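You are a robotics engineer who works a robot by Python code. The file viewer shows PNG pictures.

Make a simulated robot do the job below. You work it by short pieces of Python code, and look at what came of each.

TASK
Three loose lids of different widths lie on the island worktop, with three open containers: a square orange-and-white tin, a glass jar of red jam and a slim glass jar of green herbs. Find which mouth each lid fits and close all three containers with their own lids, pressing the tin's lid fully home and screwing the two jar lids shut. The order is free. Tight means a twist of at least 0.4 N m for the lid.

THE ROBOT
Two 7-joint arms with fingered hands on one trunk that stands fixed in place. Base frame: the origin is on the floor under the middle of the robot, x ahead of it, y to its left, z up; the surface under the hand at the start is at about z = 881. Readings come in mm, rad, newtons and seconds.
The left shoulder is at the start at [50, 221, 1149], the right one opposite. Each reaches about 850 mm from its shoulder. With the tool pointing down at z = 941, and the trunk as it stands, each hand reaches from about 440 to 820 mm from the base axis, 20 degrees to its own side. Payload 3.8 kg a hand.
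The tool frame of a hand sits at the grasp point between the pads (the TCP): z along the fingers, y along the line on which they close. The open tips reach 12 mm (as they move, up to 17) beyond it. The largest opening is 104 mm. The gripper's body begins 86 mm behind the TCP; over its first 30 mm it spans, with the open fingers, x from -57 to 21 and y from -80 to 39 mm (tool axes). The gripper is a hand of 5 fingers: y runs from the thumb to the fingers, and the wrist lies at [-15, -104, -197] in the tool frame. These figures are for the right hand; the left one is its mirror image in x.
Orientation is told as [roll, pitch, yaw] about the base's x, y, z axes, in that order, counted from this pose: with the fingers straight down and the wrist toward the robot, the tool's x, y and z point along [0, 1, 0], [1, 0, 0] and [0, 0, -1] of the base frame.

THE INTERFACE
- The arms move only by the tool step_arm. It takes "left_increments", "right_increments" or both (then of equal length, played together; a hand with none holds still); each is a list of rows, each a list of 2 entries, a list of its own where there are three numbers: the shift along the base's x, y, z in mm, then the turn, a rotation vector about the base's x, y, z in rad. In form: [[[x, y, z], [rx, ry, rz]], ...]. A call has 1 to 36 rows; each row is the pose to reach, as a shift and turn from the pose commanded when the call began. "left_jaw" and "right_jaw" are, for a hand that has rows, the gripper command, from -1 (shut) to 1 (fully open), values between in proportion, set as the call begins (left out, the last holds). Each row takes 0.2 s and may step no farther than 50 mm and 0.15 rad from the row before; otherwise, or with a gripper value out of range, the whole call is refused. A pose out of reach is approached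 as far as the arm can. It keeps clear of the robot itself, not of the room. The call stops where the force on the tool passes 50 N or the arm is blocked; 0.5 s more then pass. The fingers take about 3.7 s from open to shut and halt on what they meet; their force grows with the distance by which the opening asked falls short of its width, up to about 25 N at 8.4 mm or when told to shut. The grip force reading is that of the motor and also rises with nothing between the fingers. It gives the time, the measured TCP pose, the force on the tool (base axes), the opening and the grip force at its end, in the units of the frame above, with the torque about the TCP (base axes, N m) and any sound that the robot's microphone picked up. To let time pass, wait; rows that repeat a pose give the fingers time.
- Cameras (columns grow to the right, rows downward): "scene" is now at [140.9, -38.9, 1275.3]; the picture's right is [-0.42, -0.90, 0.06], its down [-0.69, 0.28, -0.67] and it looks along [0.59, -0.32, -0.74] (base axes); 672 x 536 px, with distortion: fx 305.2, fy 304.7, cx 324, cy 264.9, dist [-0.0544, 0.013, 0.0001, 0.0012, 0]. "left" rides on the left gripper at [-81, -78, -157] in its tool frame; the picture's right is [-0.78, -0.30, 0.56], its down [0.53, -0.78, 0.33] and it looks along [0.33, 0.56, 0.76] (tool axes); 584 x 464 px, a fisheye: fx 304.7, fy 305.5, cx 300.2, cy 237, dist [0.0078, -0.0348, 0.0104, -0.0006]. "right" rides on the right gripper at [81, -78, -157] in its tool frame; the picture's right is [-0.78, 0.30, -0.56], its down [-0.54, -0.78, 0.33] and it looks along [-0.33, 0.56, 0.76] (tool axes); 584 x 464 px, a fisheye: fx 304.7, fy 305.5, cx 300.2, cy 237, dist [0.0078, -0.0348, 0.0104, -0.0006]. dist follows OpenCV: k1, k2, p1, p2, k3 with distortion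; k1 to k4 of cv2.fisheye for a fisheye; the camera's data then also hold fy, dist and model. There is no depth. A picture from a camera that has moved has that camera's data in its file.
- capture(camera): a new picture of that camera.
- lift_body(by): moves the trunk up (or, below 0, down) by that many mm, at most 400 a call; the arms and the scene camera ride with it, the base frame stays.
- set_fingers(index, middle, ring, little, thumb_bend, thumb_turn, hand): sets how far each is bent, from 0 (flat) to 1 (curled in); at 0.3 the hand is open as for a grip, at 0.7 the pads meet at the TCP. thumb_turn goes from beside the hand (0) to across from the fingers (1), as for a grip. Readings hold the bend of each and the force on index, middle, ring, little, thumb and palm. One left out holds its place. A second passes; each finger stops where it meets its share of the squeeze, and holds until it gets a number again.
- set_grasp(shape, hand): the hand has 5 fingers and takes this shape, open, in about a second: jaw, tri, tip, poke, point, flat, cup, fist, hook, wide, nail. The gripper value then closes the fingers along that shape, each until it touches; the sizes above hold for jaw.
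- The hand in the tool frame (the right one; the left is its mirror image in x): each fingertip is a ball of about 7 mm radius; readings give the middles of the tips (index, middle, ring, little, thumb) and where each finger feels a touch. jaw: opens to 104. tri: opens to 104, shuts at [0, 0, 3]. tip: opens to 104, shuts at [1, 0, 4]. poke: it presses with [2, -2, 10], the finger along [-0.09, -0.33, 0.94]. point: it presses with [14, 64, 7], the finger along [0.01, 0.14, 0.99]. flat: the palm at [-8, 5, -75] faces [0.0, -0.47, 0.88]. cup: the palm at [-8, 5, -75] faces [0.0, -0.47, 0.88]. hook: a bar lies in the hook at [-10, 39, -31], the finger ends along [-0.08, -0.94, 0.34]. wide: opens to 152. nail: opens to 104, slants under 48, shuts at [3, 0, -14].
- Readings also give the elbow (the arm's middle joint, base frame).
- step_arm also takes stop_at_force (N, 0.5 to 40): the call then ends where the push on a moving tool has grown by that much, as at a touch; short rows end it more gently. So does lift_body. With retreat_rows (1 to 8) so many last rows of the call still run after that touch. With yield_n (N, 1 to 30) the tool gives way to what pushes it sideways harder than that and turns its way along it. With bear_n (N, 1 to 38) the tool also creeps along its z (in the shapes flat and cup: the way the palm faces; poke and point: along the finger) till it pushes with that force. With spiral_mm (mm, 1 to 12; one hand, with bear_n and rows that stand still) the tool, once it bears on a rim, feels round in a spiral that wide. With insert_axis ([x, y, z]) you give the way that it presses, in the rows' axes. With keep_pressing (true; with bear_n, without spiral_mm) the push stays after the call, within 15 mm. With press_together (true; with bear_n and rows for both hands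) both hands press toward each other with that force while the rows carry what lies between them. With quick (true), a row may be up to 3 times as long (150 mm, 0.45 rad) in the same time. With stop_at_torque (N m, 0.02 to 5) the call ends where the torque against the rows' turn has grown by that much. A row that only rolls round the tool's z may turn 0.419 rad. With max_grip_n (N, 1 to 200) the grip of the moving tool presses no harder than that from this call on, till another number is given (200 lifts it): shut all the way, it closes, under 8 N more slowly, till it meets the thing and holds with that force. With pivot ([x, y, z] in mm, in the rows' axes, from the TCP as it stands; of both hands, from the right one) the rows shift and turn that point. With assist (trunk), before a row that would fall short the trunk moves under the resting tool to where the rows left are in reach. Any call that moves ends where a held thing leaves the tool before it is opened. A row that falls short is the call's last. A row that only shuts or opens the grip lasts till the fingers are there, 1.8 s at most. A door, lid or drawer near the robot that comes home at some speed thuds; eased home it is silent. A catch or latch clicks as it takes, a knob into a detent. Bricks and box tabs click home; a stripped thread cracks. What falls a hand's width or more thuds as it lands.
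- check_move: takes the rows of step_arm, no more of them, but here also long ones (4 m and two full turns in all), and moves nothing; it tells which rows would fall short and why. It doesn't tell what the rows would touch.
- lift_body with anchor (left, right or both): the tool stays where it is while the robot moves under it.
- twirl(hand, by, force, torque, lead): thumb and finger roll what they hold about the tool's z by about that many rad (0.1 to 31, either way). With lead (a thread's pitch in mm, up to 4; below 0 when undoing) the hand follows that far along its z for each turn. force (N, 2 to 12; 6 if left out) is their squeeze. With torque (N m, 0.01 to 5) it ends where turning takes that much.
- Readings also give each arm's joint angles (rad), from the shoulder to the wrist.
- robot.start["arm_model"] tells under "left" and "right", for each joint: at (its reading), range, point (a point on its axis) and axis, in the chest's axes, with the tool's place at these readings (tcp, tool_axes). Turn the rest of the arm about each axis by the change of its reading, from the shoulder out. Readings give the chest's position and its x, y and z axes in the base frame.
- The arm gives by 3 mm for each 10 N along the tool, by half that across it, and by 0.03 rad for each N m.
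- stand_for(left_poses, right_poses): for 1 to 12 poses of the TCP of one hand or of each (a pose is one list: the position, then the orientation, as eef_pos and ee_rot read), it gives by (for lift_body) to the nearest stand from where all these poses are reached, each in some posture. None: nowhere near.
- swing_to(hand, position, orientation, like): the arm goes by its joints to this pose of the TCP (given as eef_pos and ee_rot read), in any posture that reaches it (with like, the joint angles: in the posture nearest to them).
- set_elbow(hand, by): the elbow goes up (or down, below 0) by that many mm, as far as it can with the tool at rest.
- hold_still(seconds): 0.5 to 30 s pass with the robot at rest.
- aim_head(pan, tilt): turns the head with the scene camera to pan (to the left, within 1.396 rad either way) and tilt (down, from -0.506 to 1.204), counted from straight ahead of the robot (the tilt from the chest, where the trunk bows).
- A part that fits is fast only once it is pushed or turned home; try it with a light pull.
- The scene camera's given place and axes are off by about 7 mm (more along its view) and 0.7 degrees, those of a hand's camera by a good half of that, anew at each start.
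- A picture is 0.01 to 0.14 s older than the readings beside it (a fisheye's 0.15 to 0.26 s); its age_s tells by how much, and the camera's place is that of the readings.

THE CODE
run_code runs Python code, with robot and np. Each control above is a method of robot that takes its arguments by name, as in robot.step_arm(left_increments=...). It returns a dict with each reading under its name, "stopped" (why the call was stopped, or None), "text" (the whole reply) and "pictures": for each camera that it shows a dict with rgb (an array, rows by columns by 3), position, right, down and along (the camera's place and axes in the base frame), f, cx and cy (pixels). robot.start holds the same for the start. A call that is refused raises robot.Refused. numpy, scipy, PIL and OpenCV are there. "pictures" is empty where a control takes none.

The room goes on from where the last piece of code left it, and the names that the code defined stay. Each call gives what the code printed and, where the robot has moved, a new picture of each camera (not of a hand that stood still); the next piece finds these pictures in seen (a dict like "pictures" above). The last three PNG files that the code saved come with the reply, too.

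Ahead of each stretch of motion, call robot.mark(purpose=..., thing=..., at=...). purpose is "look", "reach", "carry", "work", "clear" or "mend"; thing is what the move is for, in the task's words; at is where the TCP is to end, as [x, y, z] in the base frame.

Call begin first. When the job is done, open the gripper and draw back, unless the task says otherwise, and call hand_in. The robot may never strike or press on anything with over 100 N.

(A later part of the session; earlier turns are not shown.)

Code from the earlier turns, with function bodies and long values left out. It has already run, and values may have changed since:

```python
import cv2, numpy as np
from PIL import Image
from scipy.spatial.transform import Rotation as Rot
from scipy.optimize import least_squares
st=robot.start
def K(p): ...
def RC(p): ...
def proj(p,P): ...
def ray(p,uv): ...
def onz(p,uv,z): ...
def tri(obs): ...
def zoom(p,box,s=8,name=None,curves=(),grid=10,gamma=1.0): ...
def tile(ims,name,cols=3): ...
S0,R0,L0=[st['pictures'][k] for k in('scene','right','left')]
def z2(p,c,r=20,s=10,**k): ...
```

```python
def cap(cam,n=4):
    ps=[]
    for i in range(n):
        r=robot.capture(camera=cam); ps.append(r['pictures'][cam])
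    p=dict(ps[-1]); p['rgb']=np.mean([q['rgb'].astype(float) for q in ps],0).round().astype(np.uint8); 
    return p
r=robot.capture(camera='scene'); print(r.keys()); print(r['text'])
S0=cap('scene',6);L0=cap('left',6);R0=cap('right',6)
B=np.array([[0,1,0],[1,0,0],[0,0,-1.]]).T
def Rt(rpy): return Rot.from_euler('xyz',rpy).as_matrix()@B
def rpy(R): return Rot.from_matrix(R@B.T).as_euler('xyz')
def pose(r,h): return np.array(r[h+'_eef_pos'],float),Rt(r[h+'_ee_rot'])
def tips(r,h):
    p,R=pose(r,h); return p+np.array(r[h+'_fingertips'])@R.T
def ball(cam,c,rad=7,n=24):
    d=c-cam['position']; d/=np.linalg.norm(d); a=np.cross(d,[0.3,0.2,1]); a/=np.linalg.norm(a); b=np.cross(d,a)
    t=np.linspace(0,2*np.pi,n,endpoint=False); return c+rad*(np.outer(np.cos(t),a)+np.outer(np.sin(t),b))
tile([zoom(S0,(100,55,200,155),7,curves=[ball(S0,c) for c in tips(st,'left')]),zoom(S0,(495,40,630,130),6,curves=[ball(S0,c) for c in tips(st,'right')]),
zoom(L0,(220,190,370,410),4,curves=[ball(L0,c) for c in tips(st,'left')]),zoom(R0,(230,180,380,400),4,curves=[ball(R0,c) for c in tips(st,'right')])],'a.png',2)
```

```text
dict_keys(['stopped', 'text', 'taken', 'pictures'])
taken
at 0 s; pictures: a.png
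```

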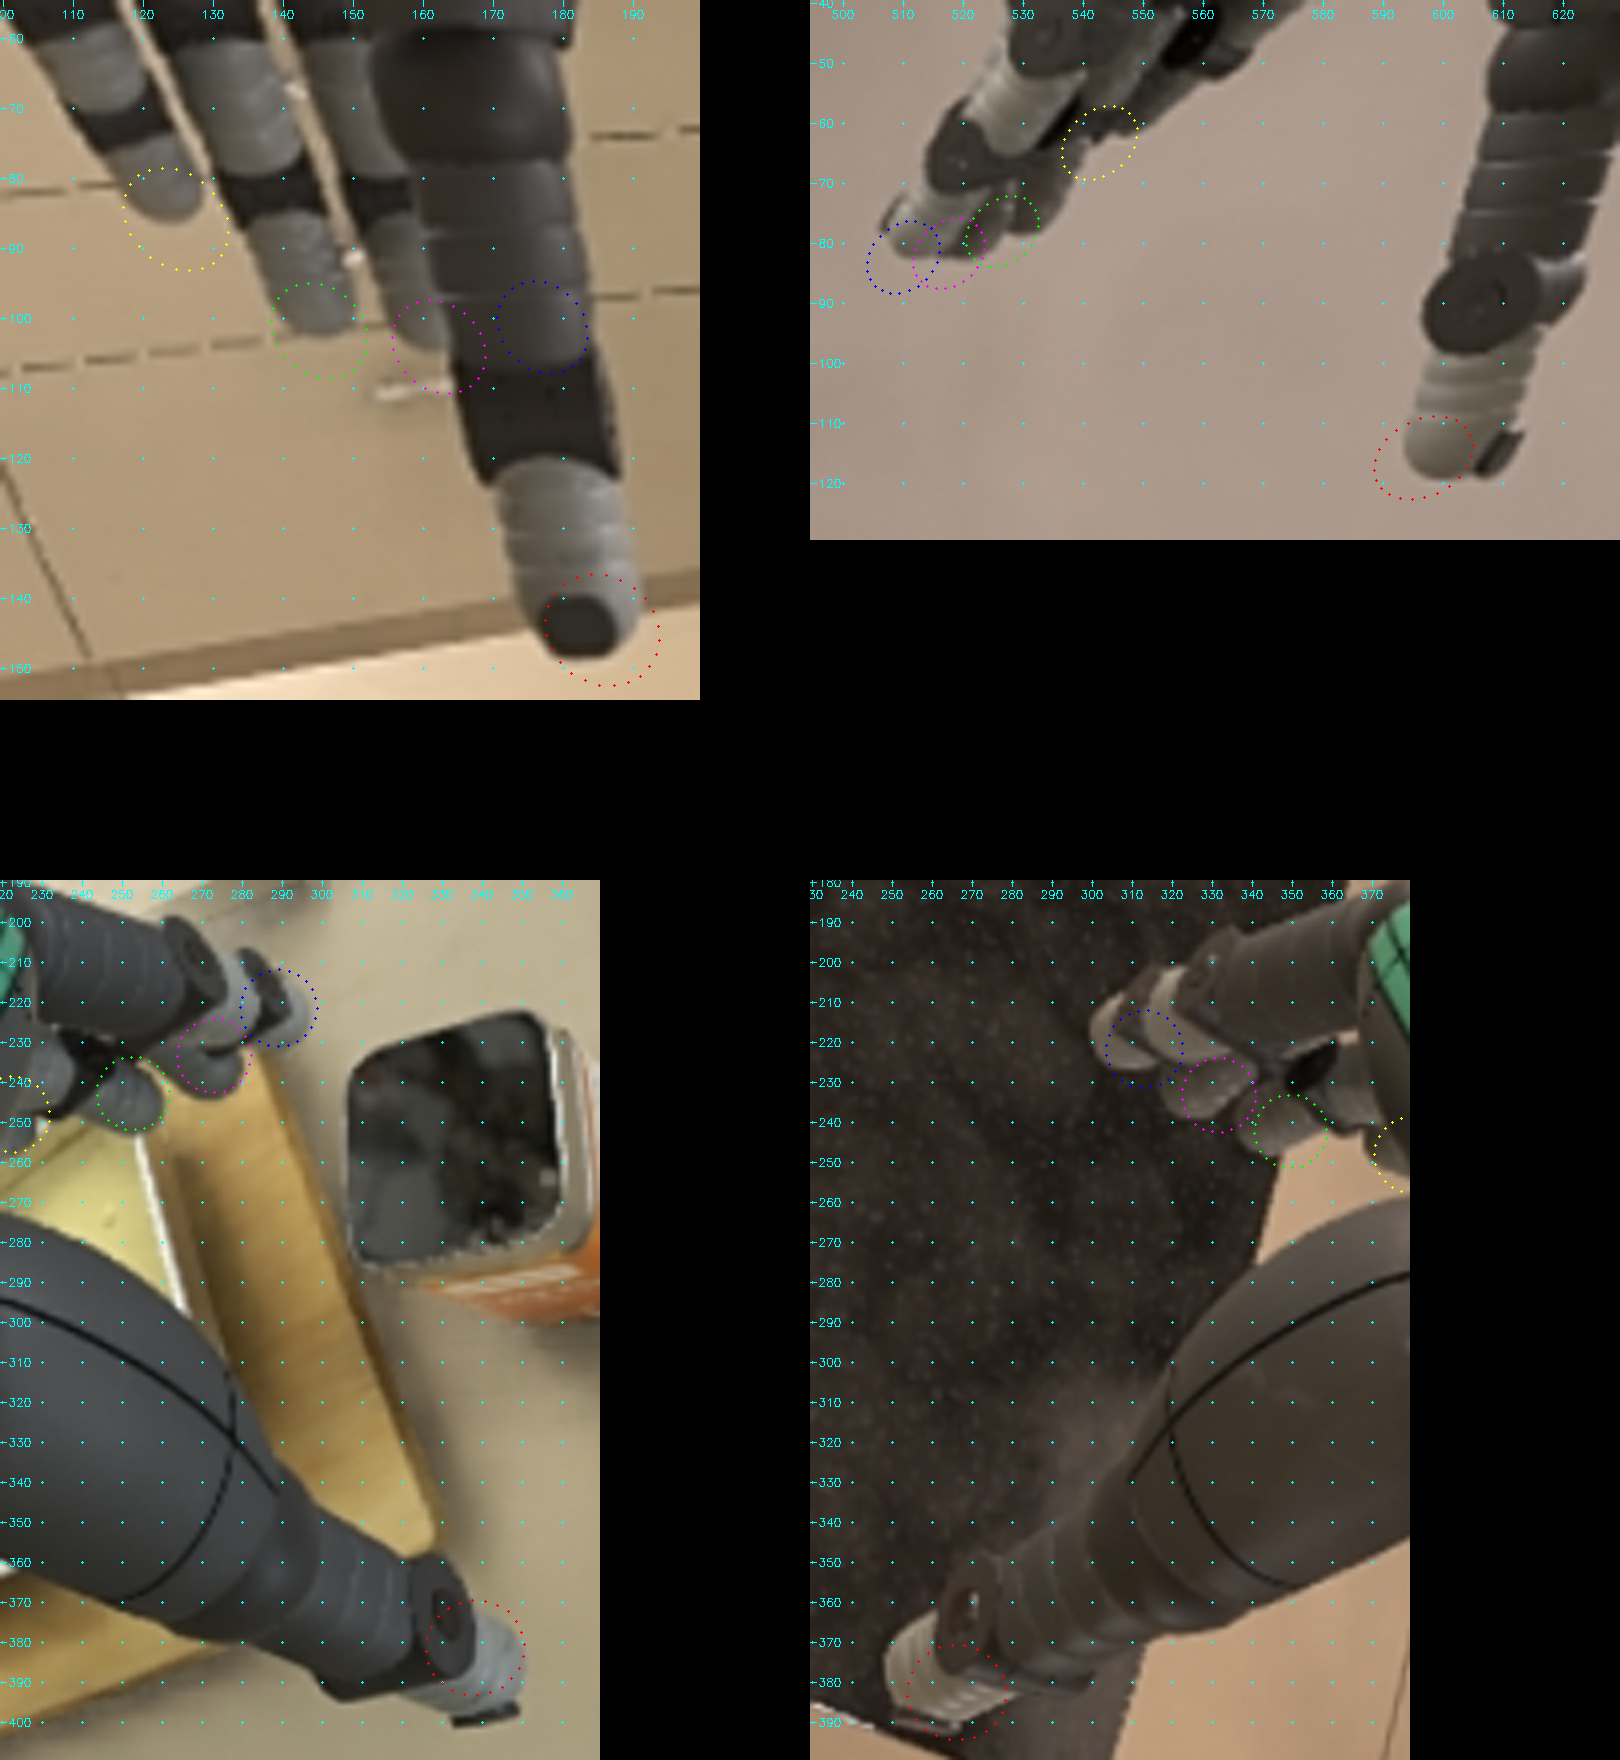

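```python
CI={'scene':0,'left':1,'right':2}
PIC={'S0':('scene',S0),'L0':('left',L0),'R0':('right',R0)}
def corr(p,e):
    q=dict(p); M=RC(p); q['position']=p['position']+e[:3]@M
    M2=Rot.from_rotvec(e[3:]).as_matrix().T@M
    q['right'],q['down'],q['along']=M2; return q
def zc(pts,box,s,off=(0,0)): return (np.array(pts,float)-off)/s+np.array(box[:2])-.5
def sd_rsq(P,cx,cy,a,h,r):
    c,s=np.cos(a),np.sin(a); d=P[:,:2]-[cx,cy]; q=np.abs(np.c_[d[:,0]*c+d[:,1]*s,-d[:,0]*s+d[:,1]*c])-(h-r)
    return np.linalg.norm(np.maximum(q,0),axis=1)+np.minimum(q.max(1),0)-r
def circ(x,y,z,r,n=60):
    t=np.linspace(0,2*np.pi,n,endpoint=False); return np.c_[x+r*np.cos(t),y+r*np.sin(t),np.full(n,z)]
def rsq(x,y,z,a,h,r,n=10):
    o=[]
    for k in range(4):
        t=np.linspace(0,np.pi/2,n); pts=np.r_[np.c_[np.full(n,h),np.linspace(-(h-r),h-r,n+2)[1:-1]],np.c_[h-r+r*np.cos(t),h-r+r*np.sin(t)]]
        b=a+k*np.pi/2; o.append(pts@np.array([[np.cos(b),np.sin(b)],[-np.sin(b),np.cos(b)]]))
    o=np.vstack(o); return np.c_[o+[x,y],np.full(len(o),z)]
def dpoly(uv,poly):
    a=poly; b=np.roll(poly,-1,0); ab=b-a; L=(ab**2).sum(1)+1e-12
    ap=uv[:,None]-a[None]; t=np.clip((ap*ab).sum(2)/L,0,1); d=ap-t[...,None]*ab; D=np.linalg.norm(d,axis=2); i=D.argmin(1); k=np.arange(len(uv))
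    sg=np.sign(ab[i,0]*d[k,i,1]-ab[i,1]*d[k,i,0]); return D[k,i]*sg
from scipy.spatial import ConvexHull
def hull(uv): return uv[ConvexHull(uv).vertices]
PTS={ # name: (on table?, {pic:uv}, sigma)
'far':(1,{'S0':(268.2,130.8),'L0':(382.6,65.2),'R0':(245.6,63.0)},.4),
'near':(1,{'S0':(368.4,320.8),'L0':(576.8,364.8),'R0':(35.9,268.3)},.4),
'c1':(1,{'S0':(393.6,114.3),'R0':(368,160.7)},.5),
'c2':(1,{'S0':(568.2,243.6),'R0':(301.2,411.3)},.6),
'kn1':(0,{'S0':(236.3,160),'L0':(367.5,129.3),'R0':(177.3,56.2)},.8),
'kn2':(0,{'S0':(181.6,169),'L0':(313.8,168),'R0':(137.5,33)},.8),
'bd1':(0,{'S0':(139.3,283),'L0':(328,356.3)},.8),
'bd2':(0,{'S0':(131.3,182.8),'R0':(101,18.8)},.8),
}
# contours: (pic, shape fn of params dict, uv, sigma)
CON=[]
f_tin=lambda v: rsq(*v['tin'])
f_tinbot=lambda v: rsq(v['tin'][0],v['tin'][1],v['zt'][0]+.5,v['tin'][3],v['tin'][4]+v['tb'][0],v['tin'][5]+v['tb'][0])
CON+=[('S0',f_tin,zc([(77,222),(85,237),(110,241),(200,240),(300,238),(340,231),(364,205),(385,150),(402,105),(395,88),(370,82),(300,84),(200,88),(160,92),(135,115),(100,175)],(140,160),6),.5),
('L0',f_tin,zc([(643,180),(655,153),(685,130),(780,99),(880,74),(915,77),(940,110),(953,220),(966,330),(959,385),(920,420),(800,447),(700,460),(662,451),(643,415),(640,300)],(300,210),6,(600,0)),.5),
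('R0',f_tin,zc([(1358,150),(1372,128),(1450,98),(1545,69),(1570,76),(1598,120),(1623,162),(1612,185),(1520,222),(1430,254),(1403,248),(1378,200)],(15,15),6,(1200,0)),.5),
('S0',f_tinbot,zc([(222,558),(300,559),(400,558),(440,553),(468,500),(484,440)],(140,160),6),.7),
('R0',f_tinbot,zc([(1420,538),(1480,515),(1540,488),(1590,463)],(15,15),6,(1200,0)),.7),
('L0',f_tinbot,zc([(1135,270),(1146,350),(1154,440),(1130,515),(1050,537)],(300,210),6,(600,0)),.7)]
f_tl=lambda v: np.r_[rsq(*v['tl']),rsq(v['tl'][0],v['tl'][1],v['zt'][0]+.5,*v['tl'][3:])]
CON+=[('S0',f_tl,zc([(114,815),(122,785),(150,764),(250,732),(350,704),(390,703),(420,722),(455,815),(490,915),(492,955),(470,987),(350,1028),(230,1065),(190,1065),(162,1040),(135,935)],(175,275),6,(0,600)),.5),
('L0',f_tl,zc([(701,840),(710,812),(735,792),(840,736),(940,690),(980,685),(1012,703),(1065,815),(1112,925),(1110,965),(1085,998),(970,1055),(860,1100),(820,1100),(793,1075),(745,965)],(375,345),6,(600,600)),.5)]
f_gc=lambda v: np.r_[circ(*v['gc']),circ(v['gc'][0],v['gc'][1],v['zt'][0]+.3,v['gc'][3])]
f_gct=lambda v: circ(v['gc'][0],v['gc'][1],v['gc'][2]+.4,v['gc'][3]-.5)
CON+=[('S0',f_gc,zc([(99,165),(115,140),(155,128),(195,137),(98,205),(115,232),(155,243)],(285,190),6),.4),
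('L0',f_gc,zc([(635,105),(652,63),(695,46),(740,63),(763,110),(755,165),(700,198),(660,183),(638,145)],(475,190),5,(585,0)),.4),
('R0',f_gc,zc([(1530,90),(1550,58),(1592,45),(1638,60),(1658,100),(1645,160),(1590,190),(1545,174),(1526,135)],(55,132),6,(1170,0)),.4),
('S0',f_gct,zc([(115,187),(150,196),(180,192)],(285,190),6),.5),
('L0',f_gct,zc([(660,155),(700,168),(740,157)],(475,190),5,(585,0)),.5),
('R0',f_gct,zc([(1550,138),(1590,153),(1630,144)],(55,132),6,(1170,0)),.5)]
f_gl=lambda v: circ(*v['gl'])
CON+=[('S0',f_gl,zc([(155,240),(180,185),(270,155),(370,175),(450,230),(481,295),(455,355),(390,378),(290,362),(195,315)],(400,212),10),.5),
('R0',f_gl,zc([(704,290),(735,170),(860,96),(960,112),(1050,195),(1092,320),(1050,440),(900,500),(800,470),(730,385)],(150,250),10,(600,0)),.5),
('S0',lambda v: circ(v['gl'][0],v['gl'][1],v['zt'][0],v['gl'][3]),zc([(140,300),(175,365),(260,415),(360,433),(410,418)],(400,212),10),.8)]
f_jam=lambda v: circ(*v['jam'])
CON+=[('S0',f_jam,zc([(224,115),(250,80),(320,63),(390,82),(428,125)],(285,190),6),.8),
('L0',f_jam,zc([(843,290),(860,222),(905,181),(960,169),(1020,192),(1062,250),(1075,320),(1052,395),(975,436),(900,410),(860,355)],(475,190),5,(585,0)),.7),
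('R0',f_jam,zc([(1257,185),(1285,110),(1340,72),(1390,64),(1450,84),(1490,135),(1498,180),(1465,252),(1370,290),(1290,262)],(55,132),6,(1170,0)),.6)]
f_jb=lambda v: np.r_[circ(v['jam'][0],v['jam'][1],v['zt'][0]+4,v['jb'][0]),circ(v['jam'][0],v['jam'][1],v['zt'][0]+75,v['jb'][0])]
CON+=[('S0',f_jb,zc([(172,300),(169,370),(441,310),(428,390),(300,487),(230,470),(370,470)],(285,190),6),.7),
('L0',f_jb,zc([(790,330),(775,400),(800,490),(890,548),(960,530),(1030,470)],(475,190),5,(585,0)),.7),
('R0',f_jb,zc([(1231,300),(1245,410),(1290,490),(1380,523),(1470,490),(1505,390),(1521,280)],(55,132),6,(1170,0)),.7)]
f_h=lambda v: circ(*v['herb'])
f_hb=lambda v: np.r_[circ(v['herb'][0],v['herb'][1],v['zt'][0]+3,v['hb'][0]),circ(v['herb'][0],v['herb'][1],v['zt'][0]+80,v['hb'][0])]
CON+=[('S0',f_h,zc([(232,708),(260,684),(310,678),(355,690),(378,720)],(335,135),9,(0,600)),.8),
('L0',f_h,zc([(769,700),(785,665),(835,650),(895,665),(938,705),(942,740)],(505,70),8,(585,600)),.7),
('R0',f_h,zc([(1482,735),(1505,695),(1550,688),(1610,710),(1650,755),(1657,798),(1625,826)],(195,125),9,(1170,600)),.7),
('S0',f_hb,zc([(186,850),(172,970),(159,1080),(190,1118),(260,1132),(325,1105),(350,1000),(370,880)],(335,135),9,(0,600)),.6),
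('L0',f_hb,zc([(746,830),(749,950),(752,1070),(790,1132),(860,1153),(925,1130),(952,1060),(960,940),(962,850)],(505,70),8,(585,600)),.6),
('R0',f_hb,zc([(1385,820),(1320,915),(1265,1010),(1275,1085),(1350,1133),(1430,1125),(1500,1050),(1590,930)],(195,125),9,(1170,600)),.6)]
NOM=np.array([[6,57.5,3],[-11.4,59,4],[-28,59.5,0],[-43,56.8,-18.8],[0,-59.1,1.7]])
def tipfn(r,h,i,nom=None):
    p,R=pose(r,h); m=np.array([-1,1,1]) if h=='left' else np.ones(3)
    t=NOM[i] if nom is None else np.array(r[h+'_fingertips'][i])*m
    return lambda v: p+R@((t+(v['to'] if i==4 else v['fo']))*m)
KP=[('S0',tipfn(st,'left',3),(123.5,81.4),1),('S0',tipfn(st,'left',2),(144.9,97.4),1),('S0',tipfn(st,'left',1),(162.4,99.2),1.2),('S0',tipfn(st,'left',4),(183.8,140.2),1.5),
('S0',tipfn(st,'right',0),(511.5,77.8),1),('S0',tipfn(st,'right',4),(599.8,113.3),1.5),
('L0',tipfn(st,'left',0),(289,222),1),('L0',tipfn(st,'left',1),(272,235.3),1),('L0',tipfn(st,'left',2),(252.3,244.3),1),('L0',tipfn(st,'left',4),(339,385),1.5),
('R0',tipfn(st,'right',0),(309.5,217),1),('R0',tipfn(st,'right',1),(327,230.5),1),('R0',tipfn(st,'right',2),(346.3,239.8),1),('R0',tipfn(st,'right',4),(260,377.5),1.5)]
V={'e0':np.zeros(6),'e1':np.zeros(6),'e2':np.zeros(6),'zt':[881.],'tin':[586,-24,1000,-.35,36,10],'tb':[1.],'tl':[400,-31,900,0,37,11],'gc':[554,-228,903,19],'gl':[425,-415,900,29],'jam':[461,-232,986,27],'jb':[35.],'herb':[625,-379,990,17],'hb':[22.],'fo':np.zeros(3),'to':np.zeros(3)}
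for k,(t,o,s) in PTS.items(): V['p_'+k]=tri([(PIC[a][1],u) for a,u in o.items()])[0]
PRI=[lambda v:v['e0']/[3.5,3.5,6,.008,.008,.008],lambda v:v['e1']/[2,2,3.5,.005,.005,.005],lambda v:v['e2']/[2,2,3.5,.005,.005,.005],lambda v:(v['zt']-881)/1.5,lambda v:v['fo']/1.5,lambda v:v['to']/2]
def solve(V,show=True):
    ks=list(V); sz=[len(V[k]) for k in ks]; ix=np.cumsum([0]+sz)
    un=lambda x:{k:x[ix[i]:ix[i+1]] for i,k in enumerate(ks)}
    def res(x,parts=False):
        v=un(x); C={n:corr(p,v['e%d'%CI[c]]+(v['d_'+n] if 'd_'+n in v else 0)) for n,(c,p) in PIC.items()}; o=[];nm=[]
        for k,(t,ob,s) in PTS.items():
            for a,u in ob.items(): o.append((proj(C[a],v['p_'+k])[0]-u)/s); nm.append(k+a)
            if t: o.append((v['p_'+k][2:]-v['zt'])/.7); nm.append(k+'z')
        for i,(a,f,uv,s) in enumerate(CON): o.append(dpoly(uv,hull(proj(C[a],f(v))))/s); nm.append('con%d'%i+a)
        for i,(a,f,u,s) in enumerate(KP): o.append((proj(C[a],f(v))[0]-u)/s); nm.append('kp%d'%i+a)
        for i,f in enumerate(PRI): o.append(np.atleast_1d(f(v))); nm.append('pri%d'%i)
        return dict(zip(nm,o)) if parts else np.concatenate(o)
    x0=np.concatenate([np.array(V[k],float) for k in ks])
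    s=least_squares(res,x0,loss='soft_l1',f_scale=1.5,x_scale='jac',max_nfev=40)
    sd=un(np.sqrt(np.diag(np.linalg.pinv(s.jac.T@s.jac,rcond=1e-14)))); v=un(s.x)
    if show:
        for k in ks:
            if not k.startswith('p_') : print(k,v[k],'+-',sd[k])
        print({k:round(float(np.sqrt((r**2).mean())),1) for k,r in res(s.x,True).items()})
    return v
V=solve(V)
print({k:V[k] for k in V if k.startswith('p_')})
```

```text
e0 [ 5.269  0.861  2.29  -0.008 -0.011 -0.008] +- [1.432 1.332 1.664 0.002 0.003 0.002]
e1 [ 0.791 -1.99   0.128 -0.003 -0.003  0.008] +- [1.072 1.049 1.309 0.002 0.003 0.002]
e2 [ 0.59   1.088 -4.326 -0.004  0.008  0.001] +- [1.087 1.101 1.574 0.003 0.003 0.002]
zt [881.627] +- [1.249]
tin [593.026 -20.453 995.293  -0.355  35.713  12.308] +- [1.488 0.96  1.179 0.01  0.258 0.991]
tb [1.201] +- [0.609]
tl [398.733 -28.707 898.275  -0.     38.468  14.114] +- [1.391 0.902 1.567 0.012 0.325 1.194]
gc [ 558.559 -229.113  899.257   18.592] +- [1.577 0.556 1.316 0.172]
gl [ 428.28  -418.856  895.726   30.083] +- [1.522 0.871 1.452 0.257]
jam [ 461.596 -232.129  983.96    27.452] +- [1.36  0.523 1.238 0.225]
jb [36.278] +- [0.332]
herb [ 630.607 -382.505  982.937   16.337] +- [1.853 0.768 1.329 0.418]
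hb [21.719] +- [0.29]
fo [-0.194  0.886  0.557] +- [0.86  1.175 1.034]
to [ 0.558 -0.794  0.748] +- [0.99  1.212 1.217]
{'farS0': 0.5, 'farL0': 0.2, 'farR0': 0.3, 'farz': 0.3, 'nearS0': 0.4, 'nearL0': 0.2, 'nearR0': 0.6, 'nearz': 0.1, 'c1S0': 0.4, 'c1R0': 0.3, 'c1z': 0.1, 'c2S0': 0.1, 'c2R0': 0.1, 'c2z': 0.0, 'kn1S0': 0.3, 'kn1L0': 0.3, 'kn1R0': 0.4, 'kn2S0': 0.3, 'kn2L0': 0.4, 'kn2R0': 0.7, 'bd1S0': 0.5, 'bd1L0': 0.5, 'bd2S0': 0.2, 'bd2R0': 0.2, 'con0S0': 0.9, 'con1L0': 0.9, 'con2R0': 0.6, 'con3S0': 0.5, 'con4R0': 0.8, 'con5L0': 0.6, 'con6S0': 1.0, 'con7L0': 1.1, 'con8S0': 0.5, 'con9L0': 0.5, 'con10R0': 0.5, 'con11S0': 1.3, 'con12L0': 0.8, 'con13R0': 0.2, 'con14S0': 0.6, 'con15R0': 0.7, 'con16S0': 0.3, 'con17S0': 0.6, 'con18L0': 0.8, 'con19R0': 0.6, 'con20S0': 0.9, 'con21L0': 0.7, 'con22R0': 1.2, 'con23S0': 0.4, 'con24L0': 0.2, 'con25R0': 0.5, 'con26S0': 0.4, 'con27L0': 0.6, 'con28R0': 0.5, 'kp0S0': 0.2, 'kp1S0': 0.4, 'kp2S0': 0.8, 'kp3S0': 0.1, 'kp4S0': 1.0, 'kp5S0': 0.6, 'kp6L0': 0.6, 'kp7L0': 0.5, 'kp8L0': 0.4, 'kp9L0': 0.4, 'kp10R0': 1.0, 'kp11R0': 0.5, 'kp12R0': 0.7, 'kp13R0': 0.6, 'pri0': 1.0, 'pri1': 0.9, 'pri2': 1.0, 'pri3': 0.4, 'pri4': 0.4, 'pri5': 0.4}
{'p_far': array([ 973.964, -270.581,  881.846]), 'p_near': array([ 323.855, -224.529,  881.669]), 'p_c1': array([ 973.145, -694.476,  881.719]), 'p_c2': array([ 322.135, -696.486,  881.653]), 'p_kn1': array([ 828.476, -148.04 ,  891.671]), 'p_kn2': array([828.941, -22.237, 891.902]), 'p_bd1': array([504.576,  77.545, 901.35 ]), 'p_bd2': array([798.542,  82.772, 898.462])}
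at 0 s; pictures: none, as the robot has not moved
```

```python
def C(p,c): return corr(p,V['e%d'%CI[c]])
def CN(n): return corr(PIC[n][1],V['e%d'%CI[PIC[n][0]]]+(V['d_'+n] if 'd_'+n in V else 0))
s_,l_,r_=CN('S0'),CN('L0'),CN('R0')
cv=[f_tin(V),f_tinbot(V),f_tl(V)]
tile([zoom(s_,(140,160,240,260),6,curves=cv,grid=0),zoom(l_,(300,210,400,310),6,curves=cv,grid=0),zoom(r_,(15,15,115,115),6,curves=cv,grid=0),zoom(s_,(175,275,275,375),6,curves=cv,grid=0),zoom(l_,(375,345,475,445),6,curves=cv,grid=0),zoom(r_,(0,110,100,210),6,curves=cv,grid=0)],'a.png')
AM=st['arm_model']
def chest(r): return np.array(r['chest position'],float),np.array(r['chest axes'],float).T
def fk(h,q,ch):
    m=AM[h]; R=np.eye(3); t=np.zeros(3); pts=[]; axs=[]
    for i in range(7):
        a=np.array(m['axis'][i]); a=a/np.linalg.norm(a); p=np.array(m['point'][i])
        pts.append(R@p+t); axs.append(R@a)
        th=q[i]-m['at'][i]; Kx=np.array([[0,-a[2],a[1]],[a[2],0,-a[0]],[-a[1],a[0],0]]); Ri=np.eye(3)+np.sin(th)*Kx+(1-np.cos(th))*Kx@Kx
        t=R@(p-Ri@p)+t; R=R@Ri
    P=R@np.array(m['tcp'])+t; T=R@np.array(m['tool_axes']).T
    c,A=ch; return c+A@P,A@T,c+np.array(pts)@A.T,np.array(axs)@A.T
CH=chest(st)
for h in('left','right'):
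    P,T,pts,axs=fk(h,st[h+'_joint angles'],CH); print(P,pts,(pts[5:]-P)@T,axs[6]@T)
def ik(h,P,T,q0,ch,w=0.02,marg=0.03):
    rg=np.array(AM[h]['range']); lo=rg[:,0]+marg; hi=rg[:,1]-marg; q=np.clip(np.array(q0,float),lo,hi)
    for it in range(80):
        p,t,pts,axs=fk(h,q,ch); e=np.r_[(P-p)/300,Rot.from_matrix(T@t.T).as_rotvec()]
        if np.linalg.norm(e)<1e-3: break
        J=np.r_[np.cross(axs,p-pts).T/300,axs.T]; free=np.ones(7,bool)
        for k in range(3):
            Jf=J*free; dq=Jf.T@np.linalg.solve(Jf@Jf.T+.003*np.eye(6),e)
            bad=((q<=lo+1e-6)&(dq<0))|((q>=hi-1e-6)&(dq>0))
            if not bad.any(): break
            free&=~bad
        q=np.clip(q+dq*min(1,.3/(np.abs(dq).max()+1e-9)),lo,hi)
    return q,np.linalg.norm(e),pts
def rows_to(p0,R0_,way,step=35,rstep=.11):
    out=[]; p,R=np.array(p0,float),R0_
    for (p1,R1) in way:
        p1=np.array(p1,float); rv=Rot.from_matrix(R1@R.T).as_rotvec(); n=int(max(1,np.ceil(np.linalg.norm(p1-p)/step),np.ceil(np.linalg.norm(rv)/rstep)))
        for i in range(1,n+1):
            out.append([(p+(p1-p)*i/n-p0).tolist(),Rot.from_matrix(Rot.from_rotvec(rv*i/n).as_matrix()@R@R0_.T).as_rotvec().tolist()])
        p,R=p1,R1
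    return out
pl,Rl=pose(st,'left'); pr,Rr=pose(st,'right')
r=robot.check_move(left_increments=rows_to(pl,Rl,[([399,-29,950],Rt([0,0,0])),([399,-29,895],Rt([0,0,0]))]))
print(r)
r=robot.check_move(left_increments=rows_to(pl,Rl,[([399,-29,950],Rt([0,0,-1.57])),([399,-29,895],Rt([0,0,-1.57])),([450,-29,1030],Rt([0,0,-1.7])),([593,-20,1020],Rt([0,0,-1.93]))]))
print(r)
```

```text
[ 495.021  -41.774 1141.284] [[  49.882  153.316 1149.787]
 [  49.854  222.316 1149.794]
 [ 132.533  245.814 1167.061]
 [ 330.732  273.645 1218.082]
 [ 369.076  181.147 1261.235]
 [ 390.604  -26.983 1338.609]
 [ 423.627  -26.957 1294.696]] [[  14.925 -104.388 -197.341]
 [  14.915  -71.369 -153.422]] [-0.    -0.602 -0.799]
[ 377.748 -459.598 1168.797] [[  50.004 -150.784 1149.757]
 [  50.045 -219.884 1149.849]
 [  54.452 -304.484 1127.833]
 [  83.017 -507.079 1099.317]
 [ 149.202 -515.988 1185.487]
 [ 273.308 -474.408 1366.11 ]
 [ 306.441 -474.514 1322.191]] [[ -14.942 -104.472 -197.283]
 [ -15.036  -71.338 -153.366]] [0.    0.602 0.799]
{'stopped': None, 'text': 'every row is in reach\nleft fingertips at the last pose, as now bent (base frame): [[457.0, -35.0, 892.0], [458.0, -18.0, 891.0], [459.0, -1.0, 895.0], [456.0, 14.0, 914.0], [340.0, -29.0, 893.0]]', 'every row is in reach': '', 'left fingertips at the last pose, as now bent (base frame)': [[457.0, -35.0, 892.0], [458.0, -18.0, 891.0], [459.0, -1.0, 895.0], [456.0, 14.0, 914.0], [340.0, -29.0, 893.0]], 'pictures': {}}
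{'stopped': None, 'text': 'every row is in reach\nleft fingertips at the last pose, as now bent (base frame): [[567.0, -72.0, 1017.0], [582.0, -79.0, 1016.0], [598.0, -86.0, 1020.0], [613.0, -89.0, 1039.0], [613.0, 35.0, 1018.0]]', 'every row is in reach': '', 'left fingertips at the last pose, as now bent (base frame)': [[567.0, -72.0, 1017.0], [582.0, -79.0, 1016.0], [598.0, -86.0, 1020.0], [613.0, -89.0, 1039.0], [613.0, 35.0, 1018.0]], 'pictures': {}}
at 0 s; pictures: scene, a.png
```

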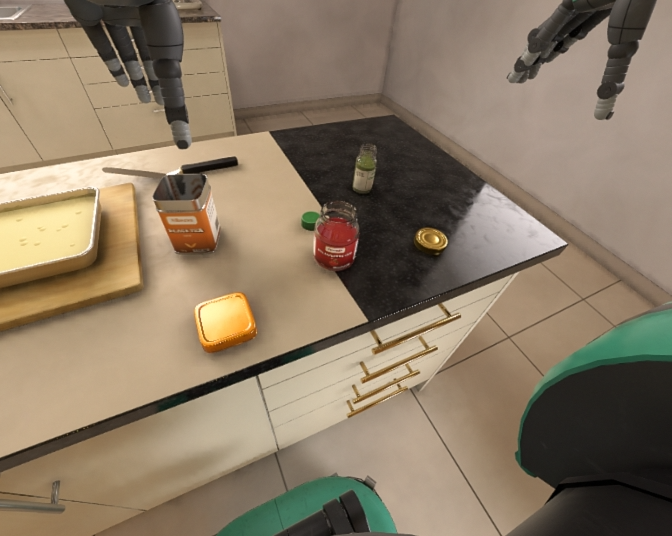

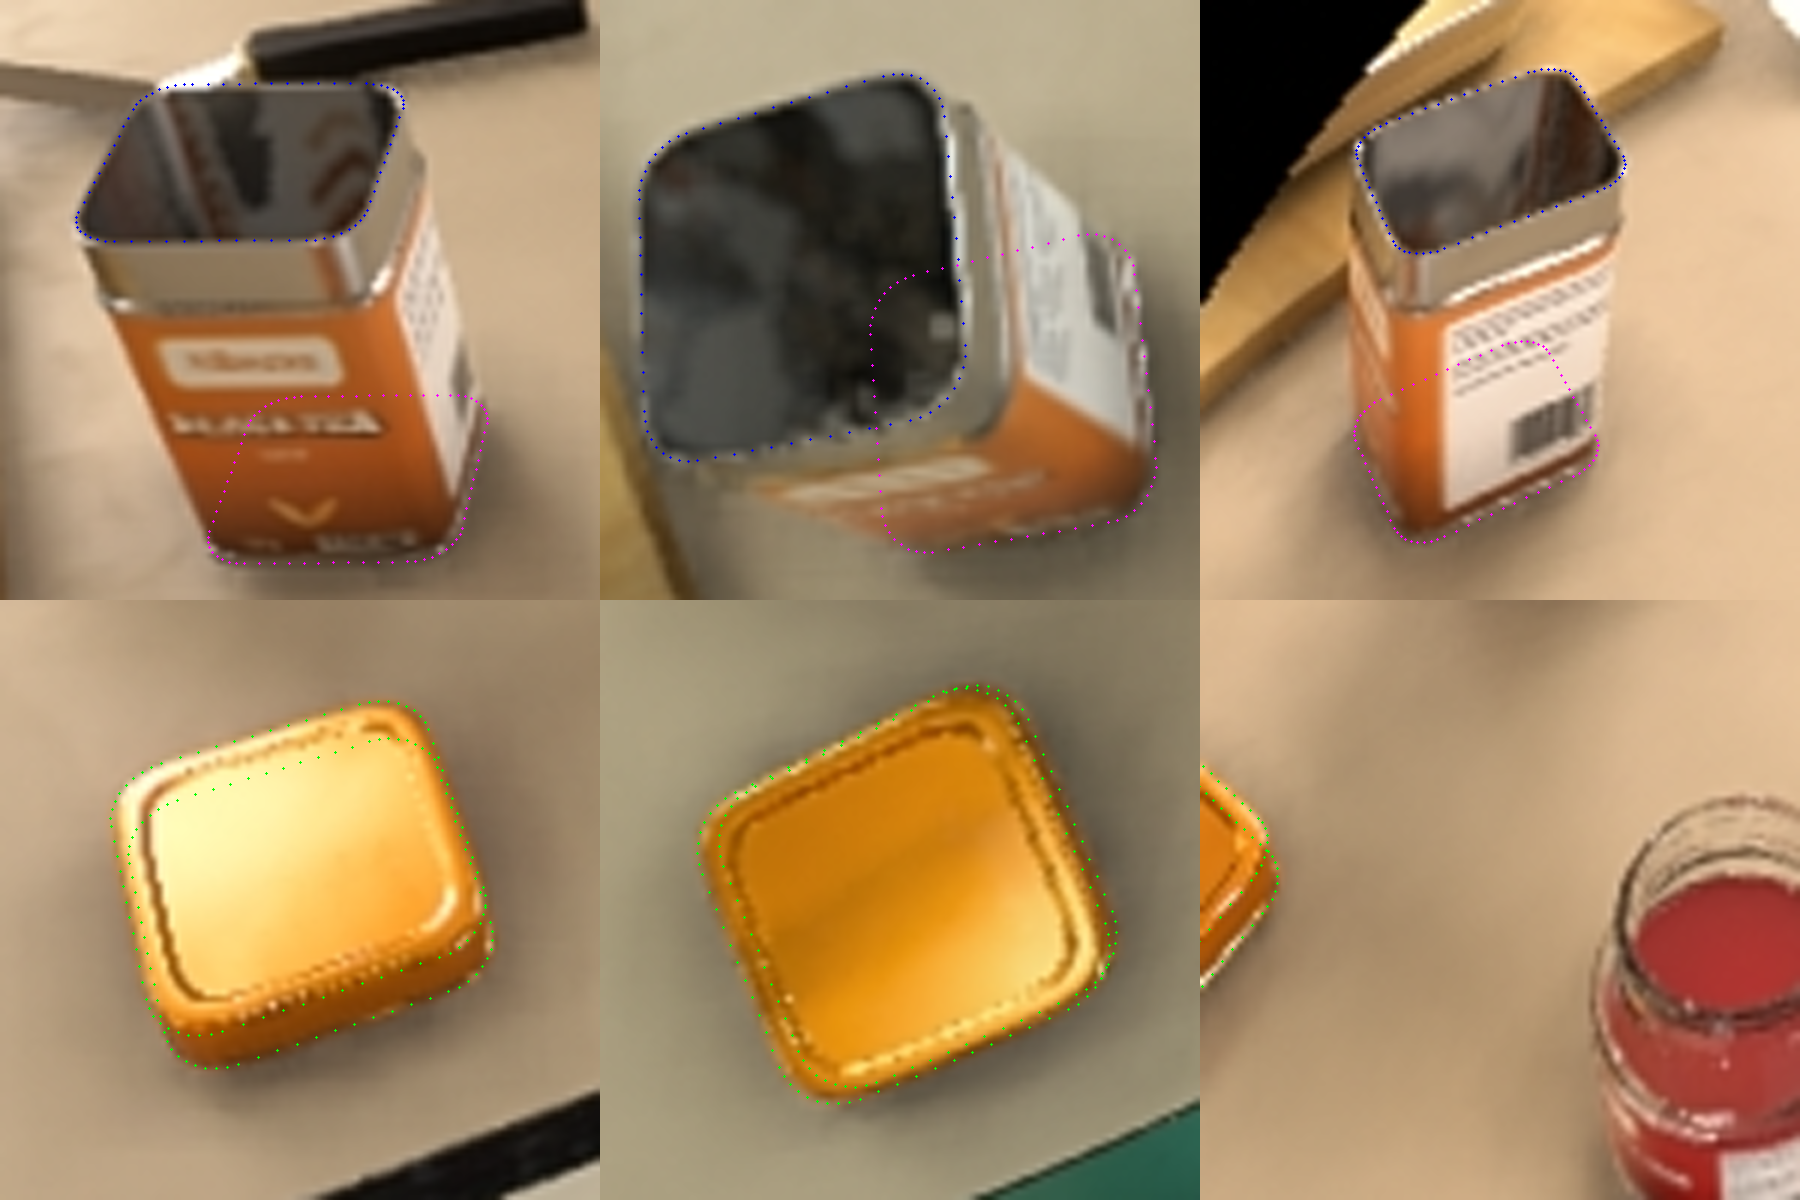

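```python
def rsq2(x,y,z,a,h,r,d,n=10):
    P=rsq(0,0,z,0,h,r,n); P[:,0]+=d*np.clip(P[:,0]/(h-r),-1,1); P[:,1]-=d*np.clip(P[:,1]/(h-r),-1,1)
    P[:,:2]=P[:,:2]@np.array([[np.cos(a),np.sin(a)],[-np.sin(a),np.cos(a)]])+[x,y]; return P
o_tin,o_tb,o_tl=f_tin,f_tinbot,f_tl
f_tin=lambda v: rsq2(*v['tin'],v['asp'][0])
f_tinbot=lambda v: rsq2(v['tin'][0],v['tin'][1],v['zt'][0]+.5,v['tin'][3],v['tin'][4]+v['tb'][0],v['tin'][5]+v['tb'][0],v['asp'][0])
f_tl=lambda v: np.r_[rsq2(*v['tl'],v['asp'][1]),rsq2(v['tl'][0],v['tl'][1],v['zt'][0]+.5,*v['tl'][3:],v['asp'][1])]
CON=[(a,{o_tin:f_tin,o_tb:f_tinbot,o_tl:f_tl}.get(f,f),u,s) for a,f,u,s in CON]
V['asp']=np.zeros(2); V=solve(V,False)
for k in V:
    if not k.startswith('p_'): print(k,V[k])
def side(h,az,pitch,roll=0):
    # tool z along azimuth az, thumb side up; pitch: tool z tipped down; roll about tool z
    d=np.array([np.cos(az)*np.cos(pitch),np.sin(az)*np.cos(pitch),-np.sin(pitch)])
    y=np.array([-np.sin(az),np.cos(az),0])*(1 if h=='left' else -1)
    T=np.c_[np.cross(y,d),y,d]; return T@Rot.from_rotvec([0,0,roll]).as_matrix()
qL=np.array(st['left_joint angles']);qR=np.array(st['right_joint angles'])
for nm,P in(('jam',[461.6,-232,940]),('herb',[630.6,-382.5,940])):
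  for az in(-1.0,-1.3,-1.6,-1.9):
    for pit in(.2,.5):
        T=side('left',az,pit); q,e,pts=ik('left',np.array(P),T,[.8,.2,-.8,1.2,0,-.5,0],CH)
        sf=robot.stand_for(left_poses=[P+rpy(T).tolist()])
        print(nm,az,pit,round(e,3),q,pts[3],pts[5],sf['text'][:80])
```

```text
e0 [ 5.377  1.31   2.432 -0.007 -0.011 -0.008]
e1 [ 0.736 -1.997  0.037 -0.003 -0.003  0.008]
e2 [ 0.467  1.121 -4.416 -0.004  0.009  0.001]
zt [881.81]
tin [593.227 -20.479 995.164  -0.356  35.75   12.337]
tb [1.402]
tl [398.799 -28.867 897.788   0.002  38.35   13.1  ]
gc [ 558.67  -229.21   899.35    18.603]
gl [ 428.404 -418.936  895.862   30.087]
jam [ 461.675 -232.216  984.013   27.453]
jb [36.285]
herb [ 630.735 -382.584  983.11    16.343]
hb [21.713]
fo [-0.259  1.     0.615]
to [ 0.529 -0.801  0.829]
asp [0.209 0.735]
jam -1.0 0.2 0.0 [ 0.008 -0.371 -0.836  1.728 -1.051 -0.613  2.102] [ 34.822  95.869 885.261] [ 267.662 -123.159  964.609] by: 0.0
jam -1.0 0.5 0.0 [ 0.199 -0.371 -0.914  1.751 -0.807 -1.052  1.824] [ 83.659  94.511 887.658] [ 276.334 -136.662 1021.526] by: 0.0
jam -1.3 0.2 0.001 [ 0.008 -0.371 -0.662  1.801 -0.149 -0.504  1.214] [ 38.235  99.376 883.442] [308.552 -70.466 964.49 ] by: 0.0
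jam -1.3 0.5 0.0 [ 0.155 -0.371 -0.743  1.834 -0.346 -0.906  1.298] [ 75.808  97.689 885.243] [ 312.779  -86.069 1021.494] by: 0.0
jam -1.6 0.2 0.0 [ 0.222 -0.233 -0.593  1.748  0.501 -0.653  0.835] [ 97.373 138.911 872.341] [362.974 -32.678 964.549] by: 0.0
jam -1.6 0.5 0.0 [ 0.298 -0.294 -0.626  1.798  0.179 -0.962  0.934] [116.844 121.054 882.488] [ 362.517  -48.695 1021.481] by: 0.0
jam -1.9 0.2 0.0 [ 0.469 -0.11  -0.596  1.573  1.041 -0.78   0.567] [166.476 173.776 884.768] [426.187 -12.422 964.59 ] by: 0.0
jam -1.9 0.5 0.0 [ 0.533 -0.157 -0.612  1.647  0.683 -1.007  0.712] [181.703 159.961 894.994] [ 421.108  -27.602 1021.468] by: 0.0
herb -1.0 0.2 0.217 [ 1.222 -0.371 -1.465  0.835 -0.364 -0.782  2.972] [ 282.324   89.025 1029.863] [ 421.614 -205.68   982.684] by: None
herb -1.0 0.5 0.356 [ 1.313 -0.371 -1.427  0.766 -0.018 -0.926  2.594] [ 303.122   89.219 1083.973] [ 455.413 -194.346 1014.122] by: None
herb -1.3 0.2 0.14 [ 1.261 -0.371 -1.464  0.706 -0.363 -0.422  2.972] [ 286.882   89.031 1039.137] [ 459.66  -184.77   978.637] by: -200.0
herb -1.3 0.5 0.177 [ 1.462 -0.371 -1.637  0.69   0.286 -0.548  2.513] [ 293.246   89.619 1053.127] [ 471.691 -185.986 1027.025] by: None
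herb -1.6 0.2 0.148 [ 1.28  -0.371 -1.391  0.535  1.925  0.006  0.595] [ 296.442   89.025 1062.501] [ 503.176 -152.475  976.33 ] by: -200.0
herb -1.6 0.5 0.162 [ 1.382 -0.371 -1.409  0.581  0.848 -0.292  1.593] [ 304.543   89.147 1089.865] [ 512.295 -157.507 1022.884] by: -200.0
herb -1.9 0.2 0.224 [ 1.355 -0.371 -1.474  0.435  2.832 -0.329 -0.237] [ 296.062   89.005 1061.463] [ 532.957 -126.691  985.03 ] by: None
herb -1.9 0.5 0.209 [ 1.463 -0.371 -1.571  0.486  2.196 -0.314  0.353] [ 303.431   88.879 1085.876] [ 533.394 -139.695 1027.925] by: None
at 0 s; pictures: scene
```

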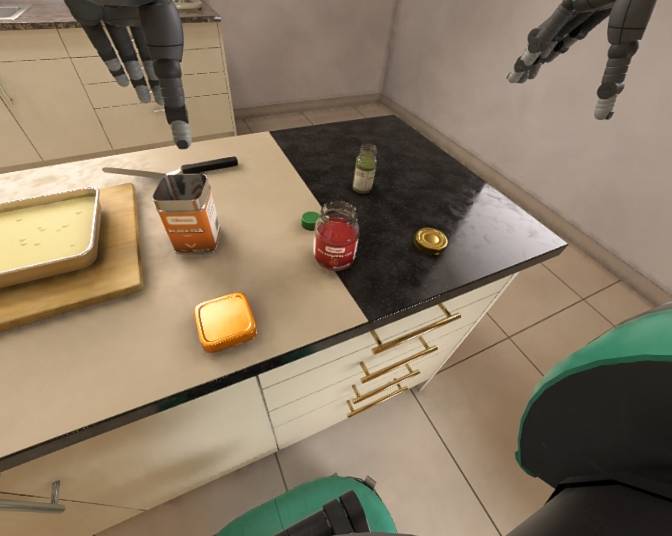

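```python
from scipy.interpolate import PchipInterpolator
last=dict(st)
def show(r,hs=('left','right')):
    print('stopped:',r['stopped'],'t',r.get('time_s'))
    for h in hs:
        print(h,*[f"{k}={r.get(h+'_'+k)}" for k in('eef_pos','ee_rot','force','moment','opening','finger_force','finger forces','fingertips','joint angles','elbow')],sep=' | ')
    for k in r:
        if k not in st and k not in('pictures',): print('  *',k,r[k])
def do(fn,hs=('left','right'),**k):
    r=fn(**k); last.update(r); show(r,hs); return r
def path(h,way,v=30,w=.10,p0=None,R0_=None,ease=True,nmin=2):
    p,R=pose(last,h)
    if p0 is not None: p=np.array(p0,float)
    if R0_ is not None: R=R0_
    Ps=[p]+[np.array(a,float) for a,b in way]; Rs=[R]+[b if np.ndim(b)==2 else Rt(b) for a,b in way]
    rv=[Rot.from_matrix(Rs[i+1]@Rs[i].T).as_rotvec() for i in range(len(way))]
    d=[max(np.linalg.norm(Ps[i+1]-Ps[i])/v,np.linalg.norm(rv[i])/w,1e-3) for i in range(len(way))]
    s=np.r_[0,np.cumsum(d)]; f=PchipInterpolator(s,np.array(Ps)); n=max(nmin,int(np.ceil(s[-1])))
    def mk(n):
        u=np.arange(1,n+1)/n
        if ease: u=u-.3*np.sin(2*np.pi*u)/(2*np.pi)
        o=[]
        for x in u*s[-1]:
            i=min(max(np.searchsorted(s,x)-1,0),len(d)-1); Rx=Rot.from_rotvec(rv[i]*(x-s[i])/d[i]).as_matrix()@Rs[i]
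            o.append([(f(x)-p).tolist(),Rot.from_matrix(Rx@R.T).as_rotvec().tolist()])
        return o
    while True:
        o=mk(n); P=np.array([[0,0,0]]+[a for a,b in o])
        if np.linalg.norm(np.diff(P,axis=0),axis=1).max()<48: return o
        n+=1
jaw=lambda mm: float(np.clip(mm/52-1,-1,1))
robot.mark(purpose='reach',thing="the tin's lid",at=[399,-30,899])
do(robot.set_grasp,('left',),shape='tri',hand='left')
r=do(robot.step_arm,('left',),left_increments=path('left',[([405,-31,990],[0,0,0]),([399,-30,920],[0,0,0])]),left_jaw=jaw(94))
```

```text
stopped: None t 0.9
left | eef_pos=[495.0, -43.6, 1140.0] | ee_rot=[0.001, 0.001, -0.001] | force=[0.2, -0.1, -0.5] | moment=[0.0, 0.03, 0.0] | opening=102.3 | finger_force=0.0 | finger forces=[0.1, 0.0, 0.0, 0.0, 0.1, 0.0] | fingertips=[[-9.3, 58.1, 3.1], [9.2, 58.4, 3.6], [24.5, -7.0, -51.4], [37.0, -9.2, -56.0], [-0.5, -58.9, 1.9]] | joint angles=[1.916, 0.271, -1.244, 1.662, 1.157, -1.792, 1.274] | elbow=[331.9, 271.5, 1215.3]
stopped: None t 3.2
left | eef_pos=[399.1, -30.6, 919.7] | ee_rot=[0.001, 0.001, 0.0] | force=[0.0, 0.4, 0.7] | moment=[-0.03, 0.02, -0.02] | opening=96.2 | finger_force=0.0 | finger forces=[0.0, 0.0, 0.0, 0.0, 0.0, 0.0] | fingertips=[[-7.6, 50.0, 5.2], [9.3, 54.5, 4.7], [25.5, -6.6, -54.3], [36.9, -7.6, -61.8], [0.1, -54.5, 2.6]] | joint angles=[1.648, 0.415, -1.62, 2.178, 0.846, -1.667, 1.744] | elbow=[329.8, 314.0, 1128.8]
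  * left joints allow a turn about the tool's z of [4.363, -1.396]
at 3 s; pictures: scene, left
```

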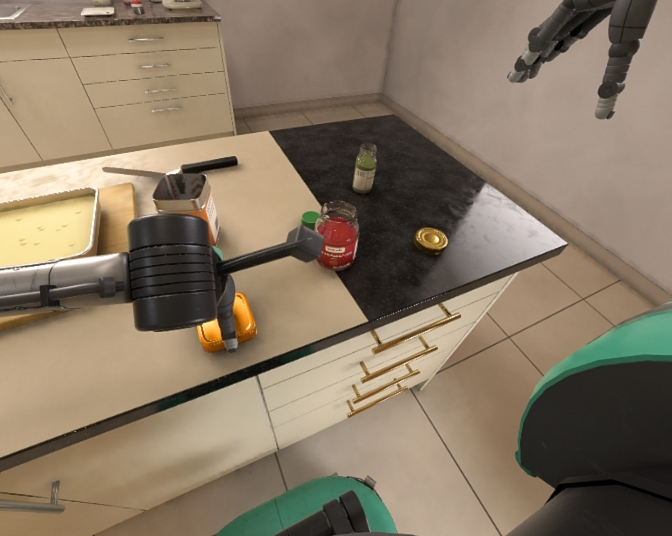

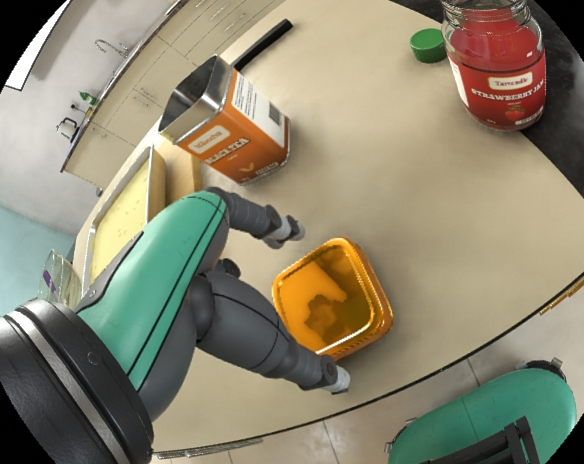

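```python
L1=cap('left'); PIC['L1']=('left',L1); rL1=dict(last)
l_=CN('L1'); cv=[f_tin(V),f_tinbot(V),f_tl(V),f_gc(V),f_jb(V)]
tile([zoom(l_,(265,230,405,370),6,curves=cv,grid=0),zoom(l_,(155,48,295,188),6,curves=cv,grid=0),zoom(l_,(405,0,555,140),6,curves=cv,grid=0)],'a.png',2)
```

```text
at 3 s; pictures: a.png
```

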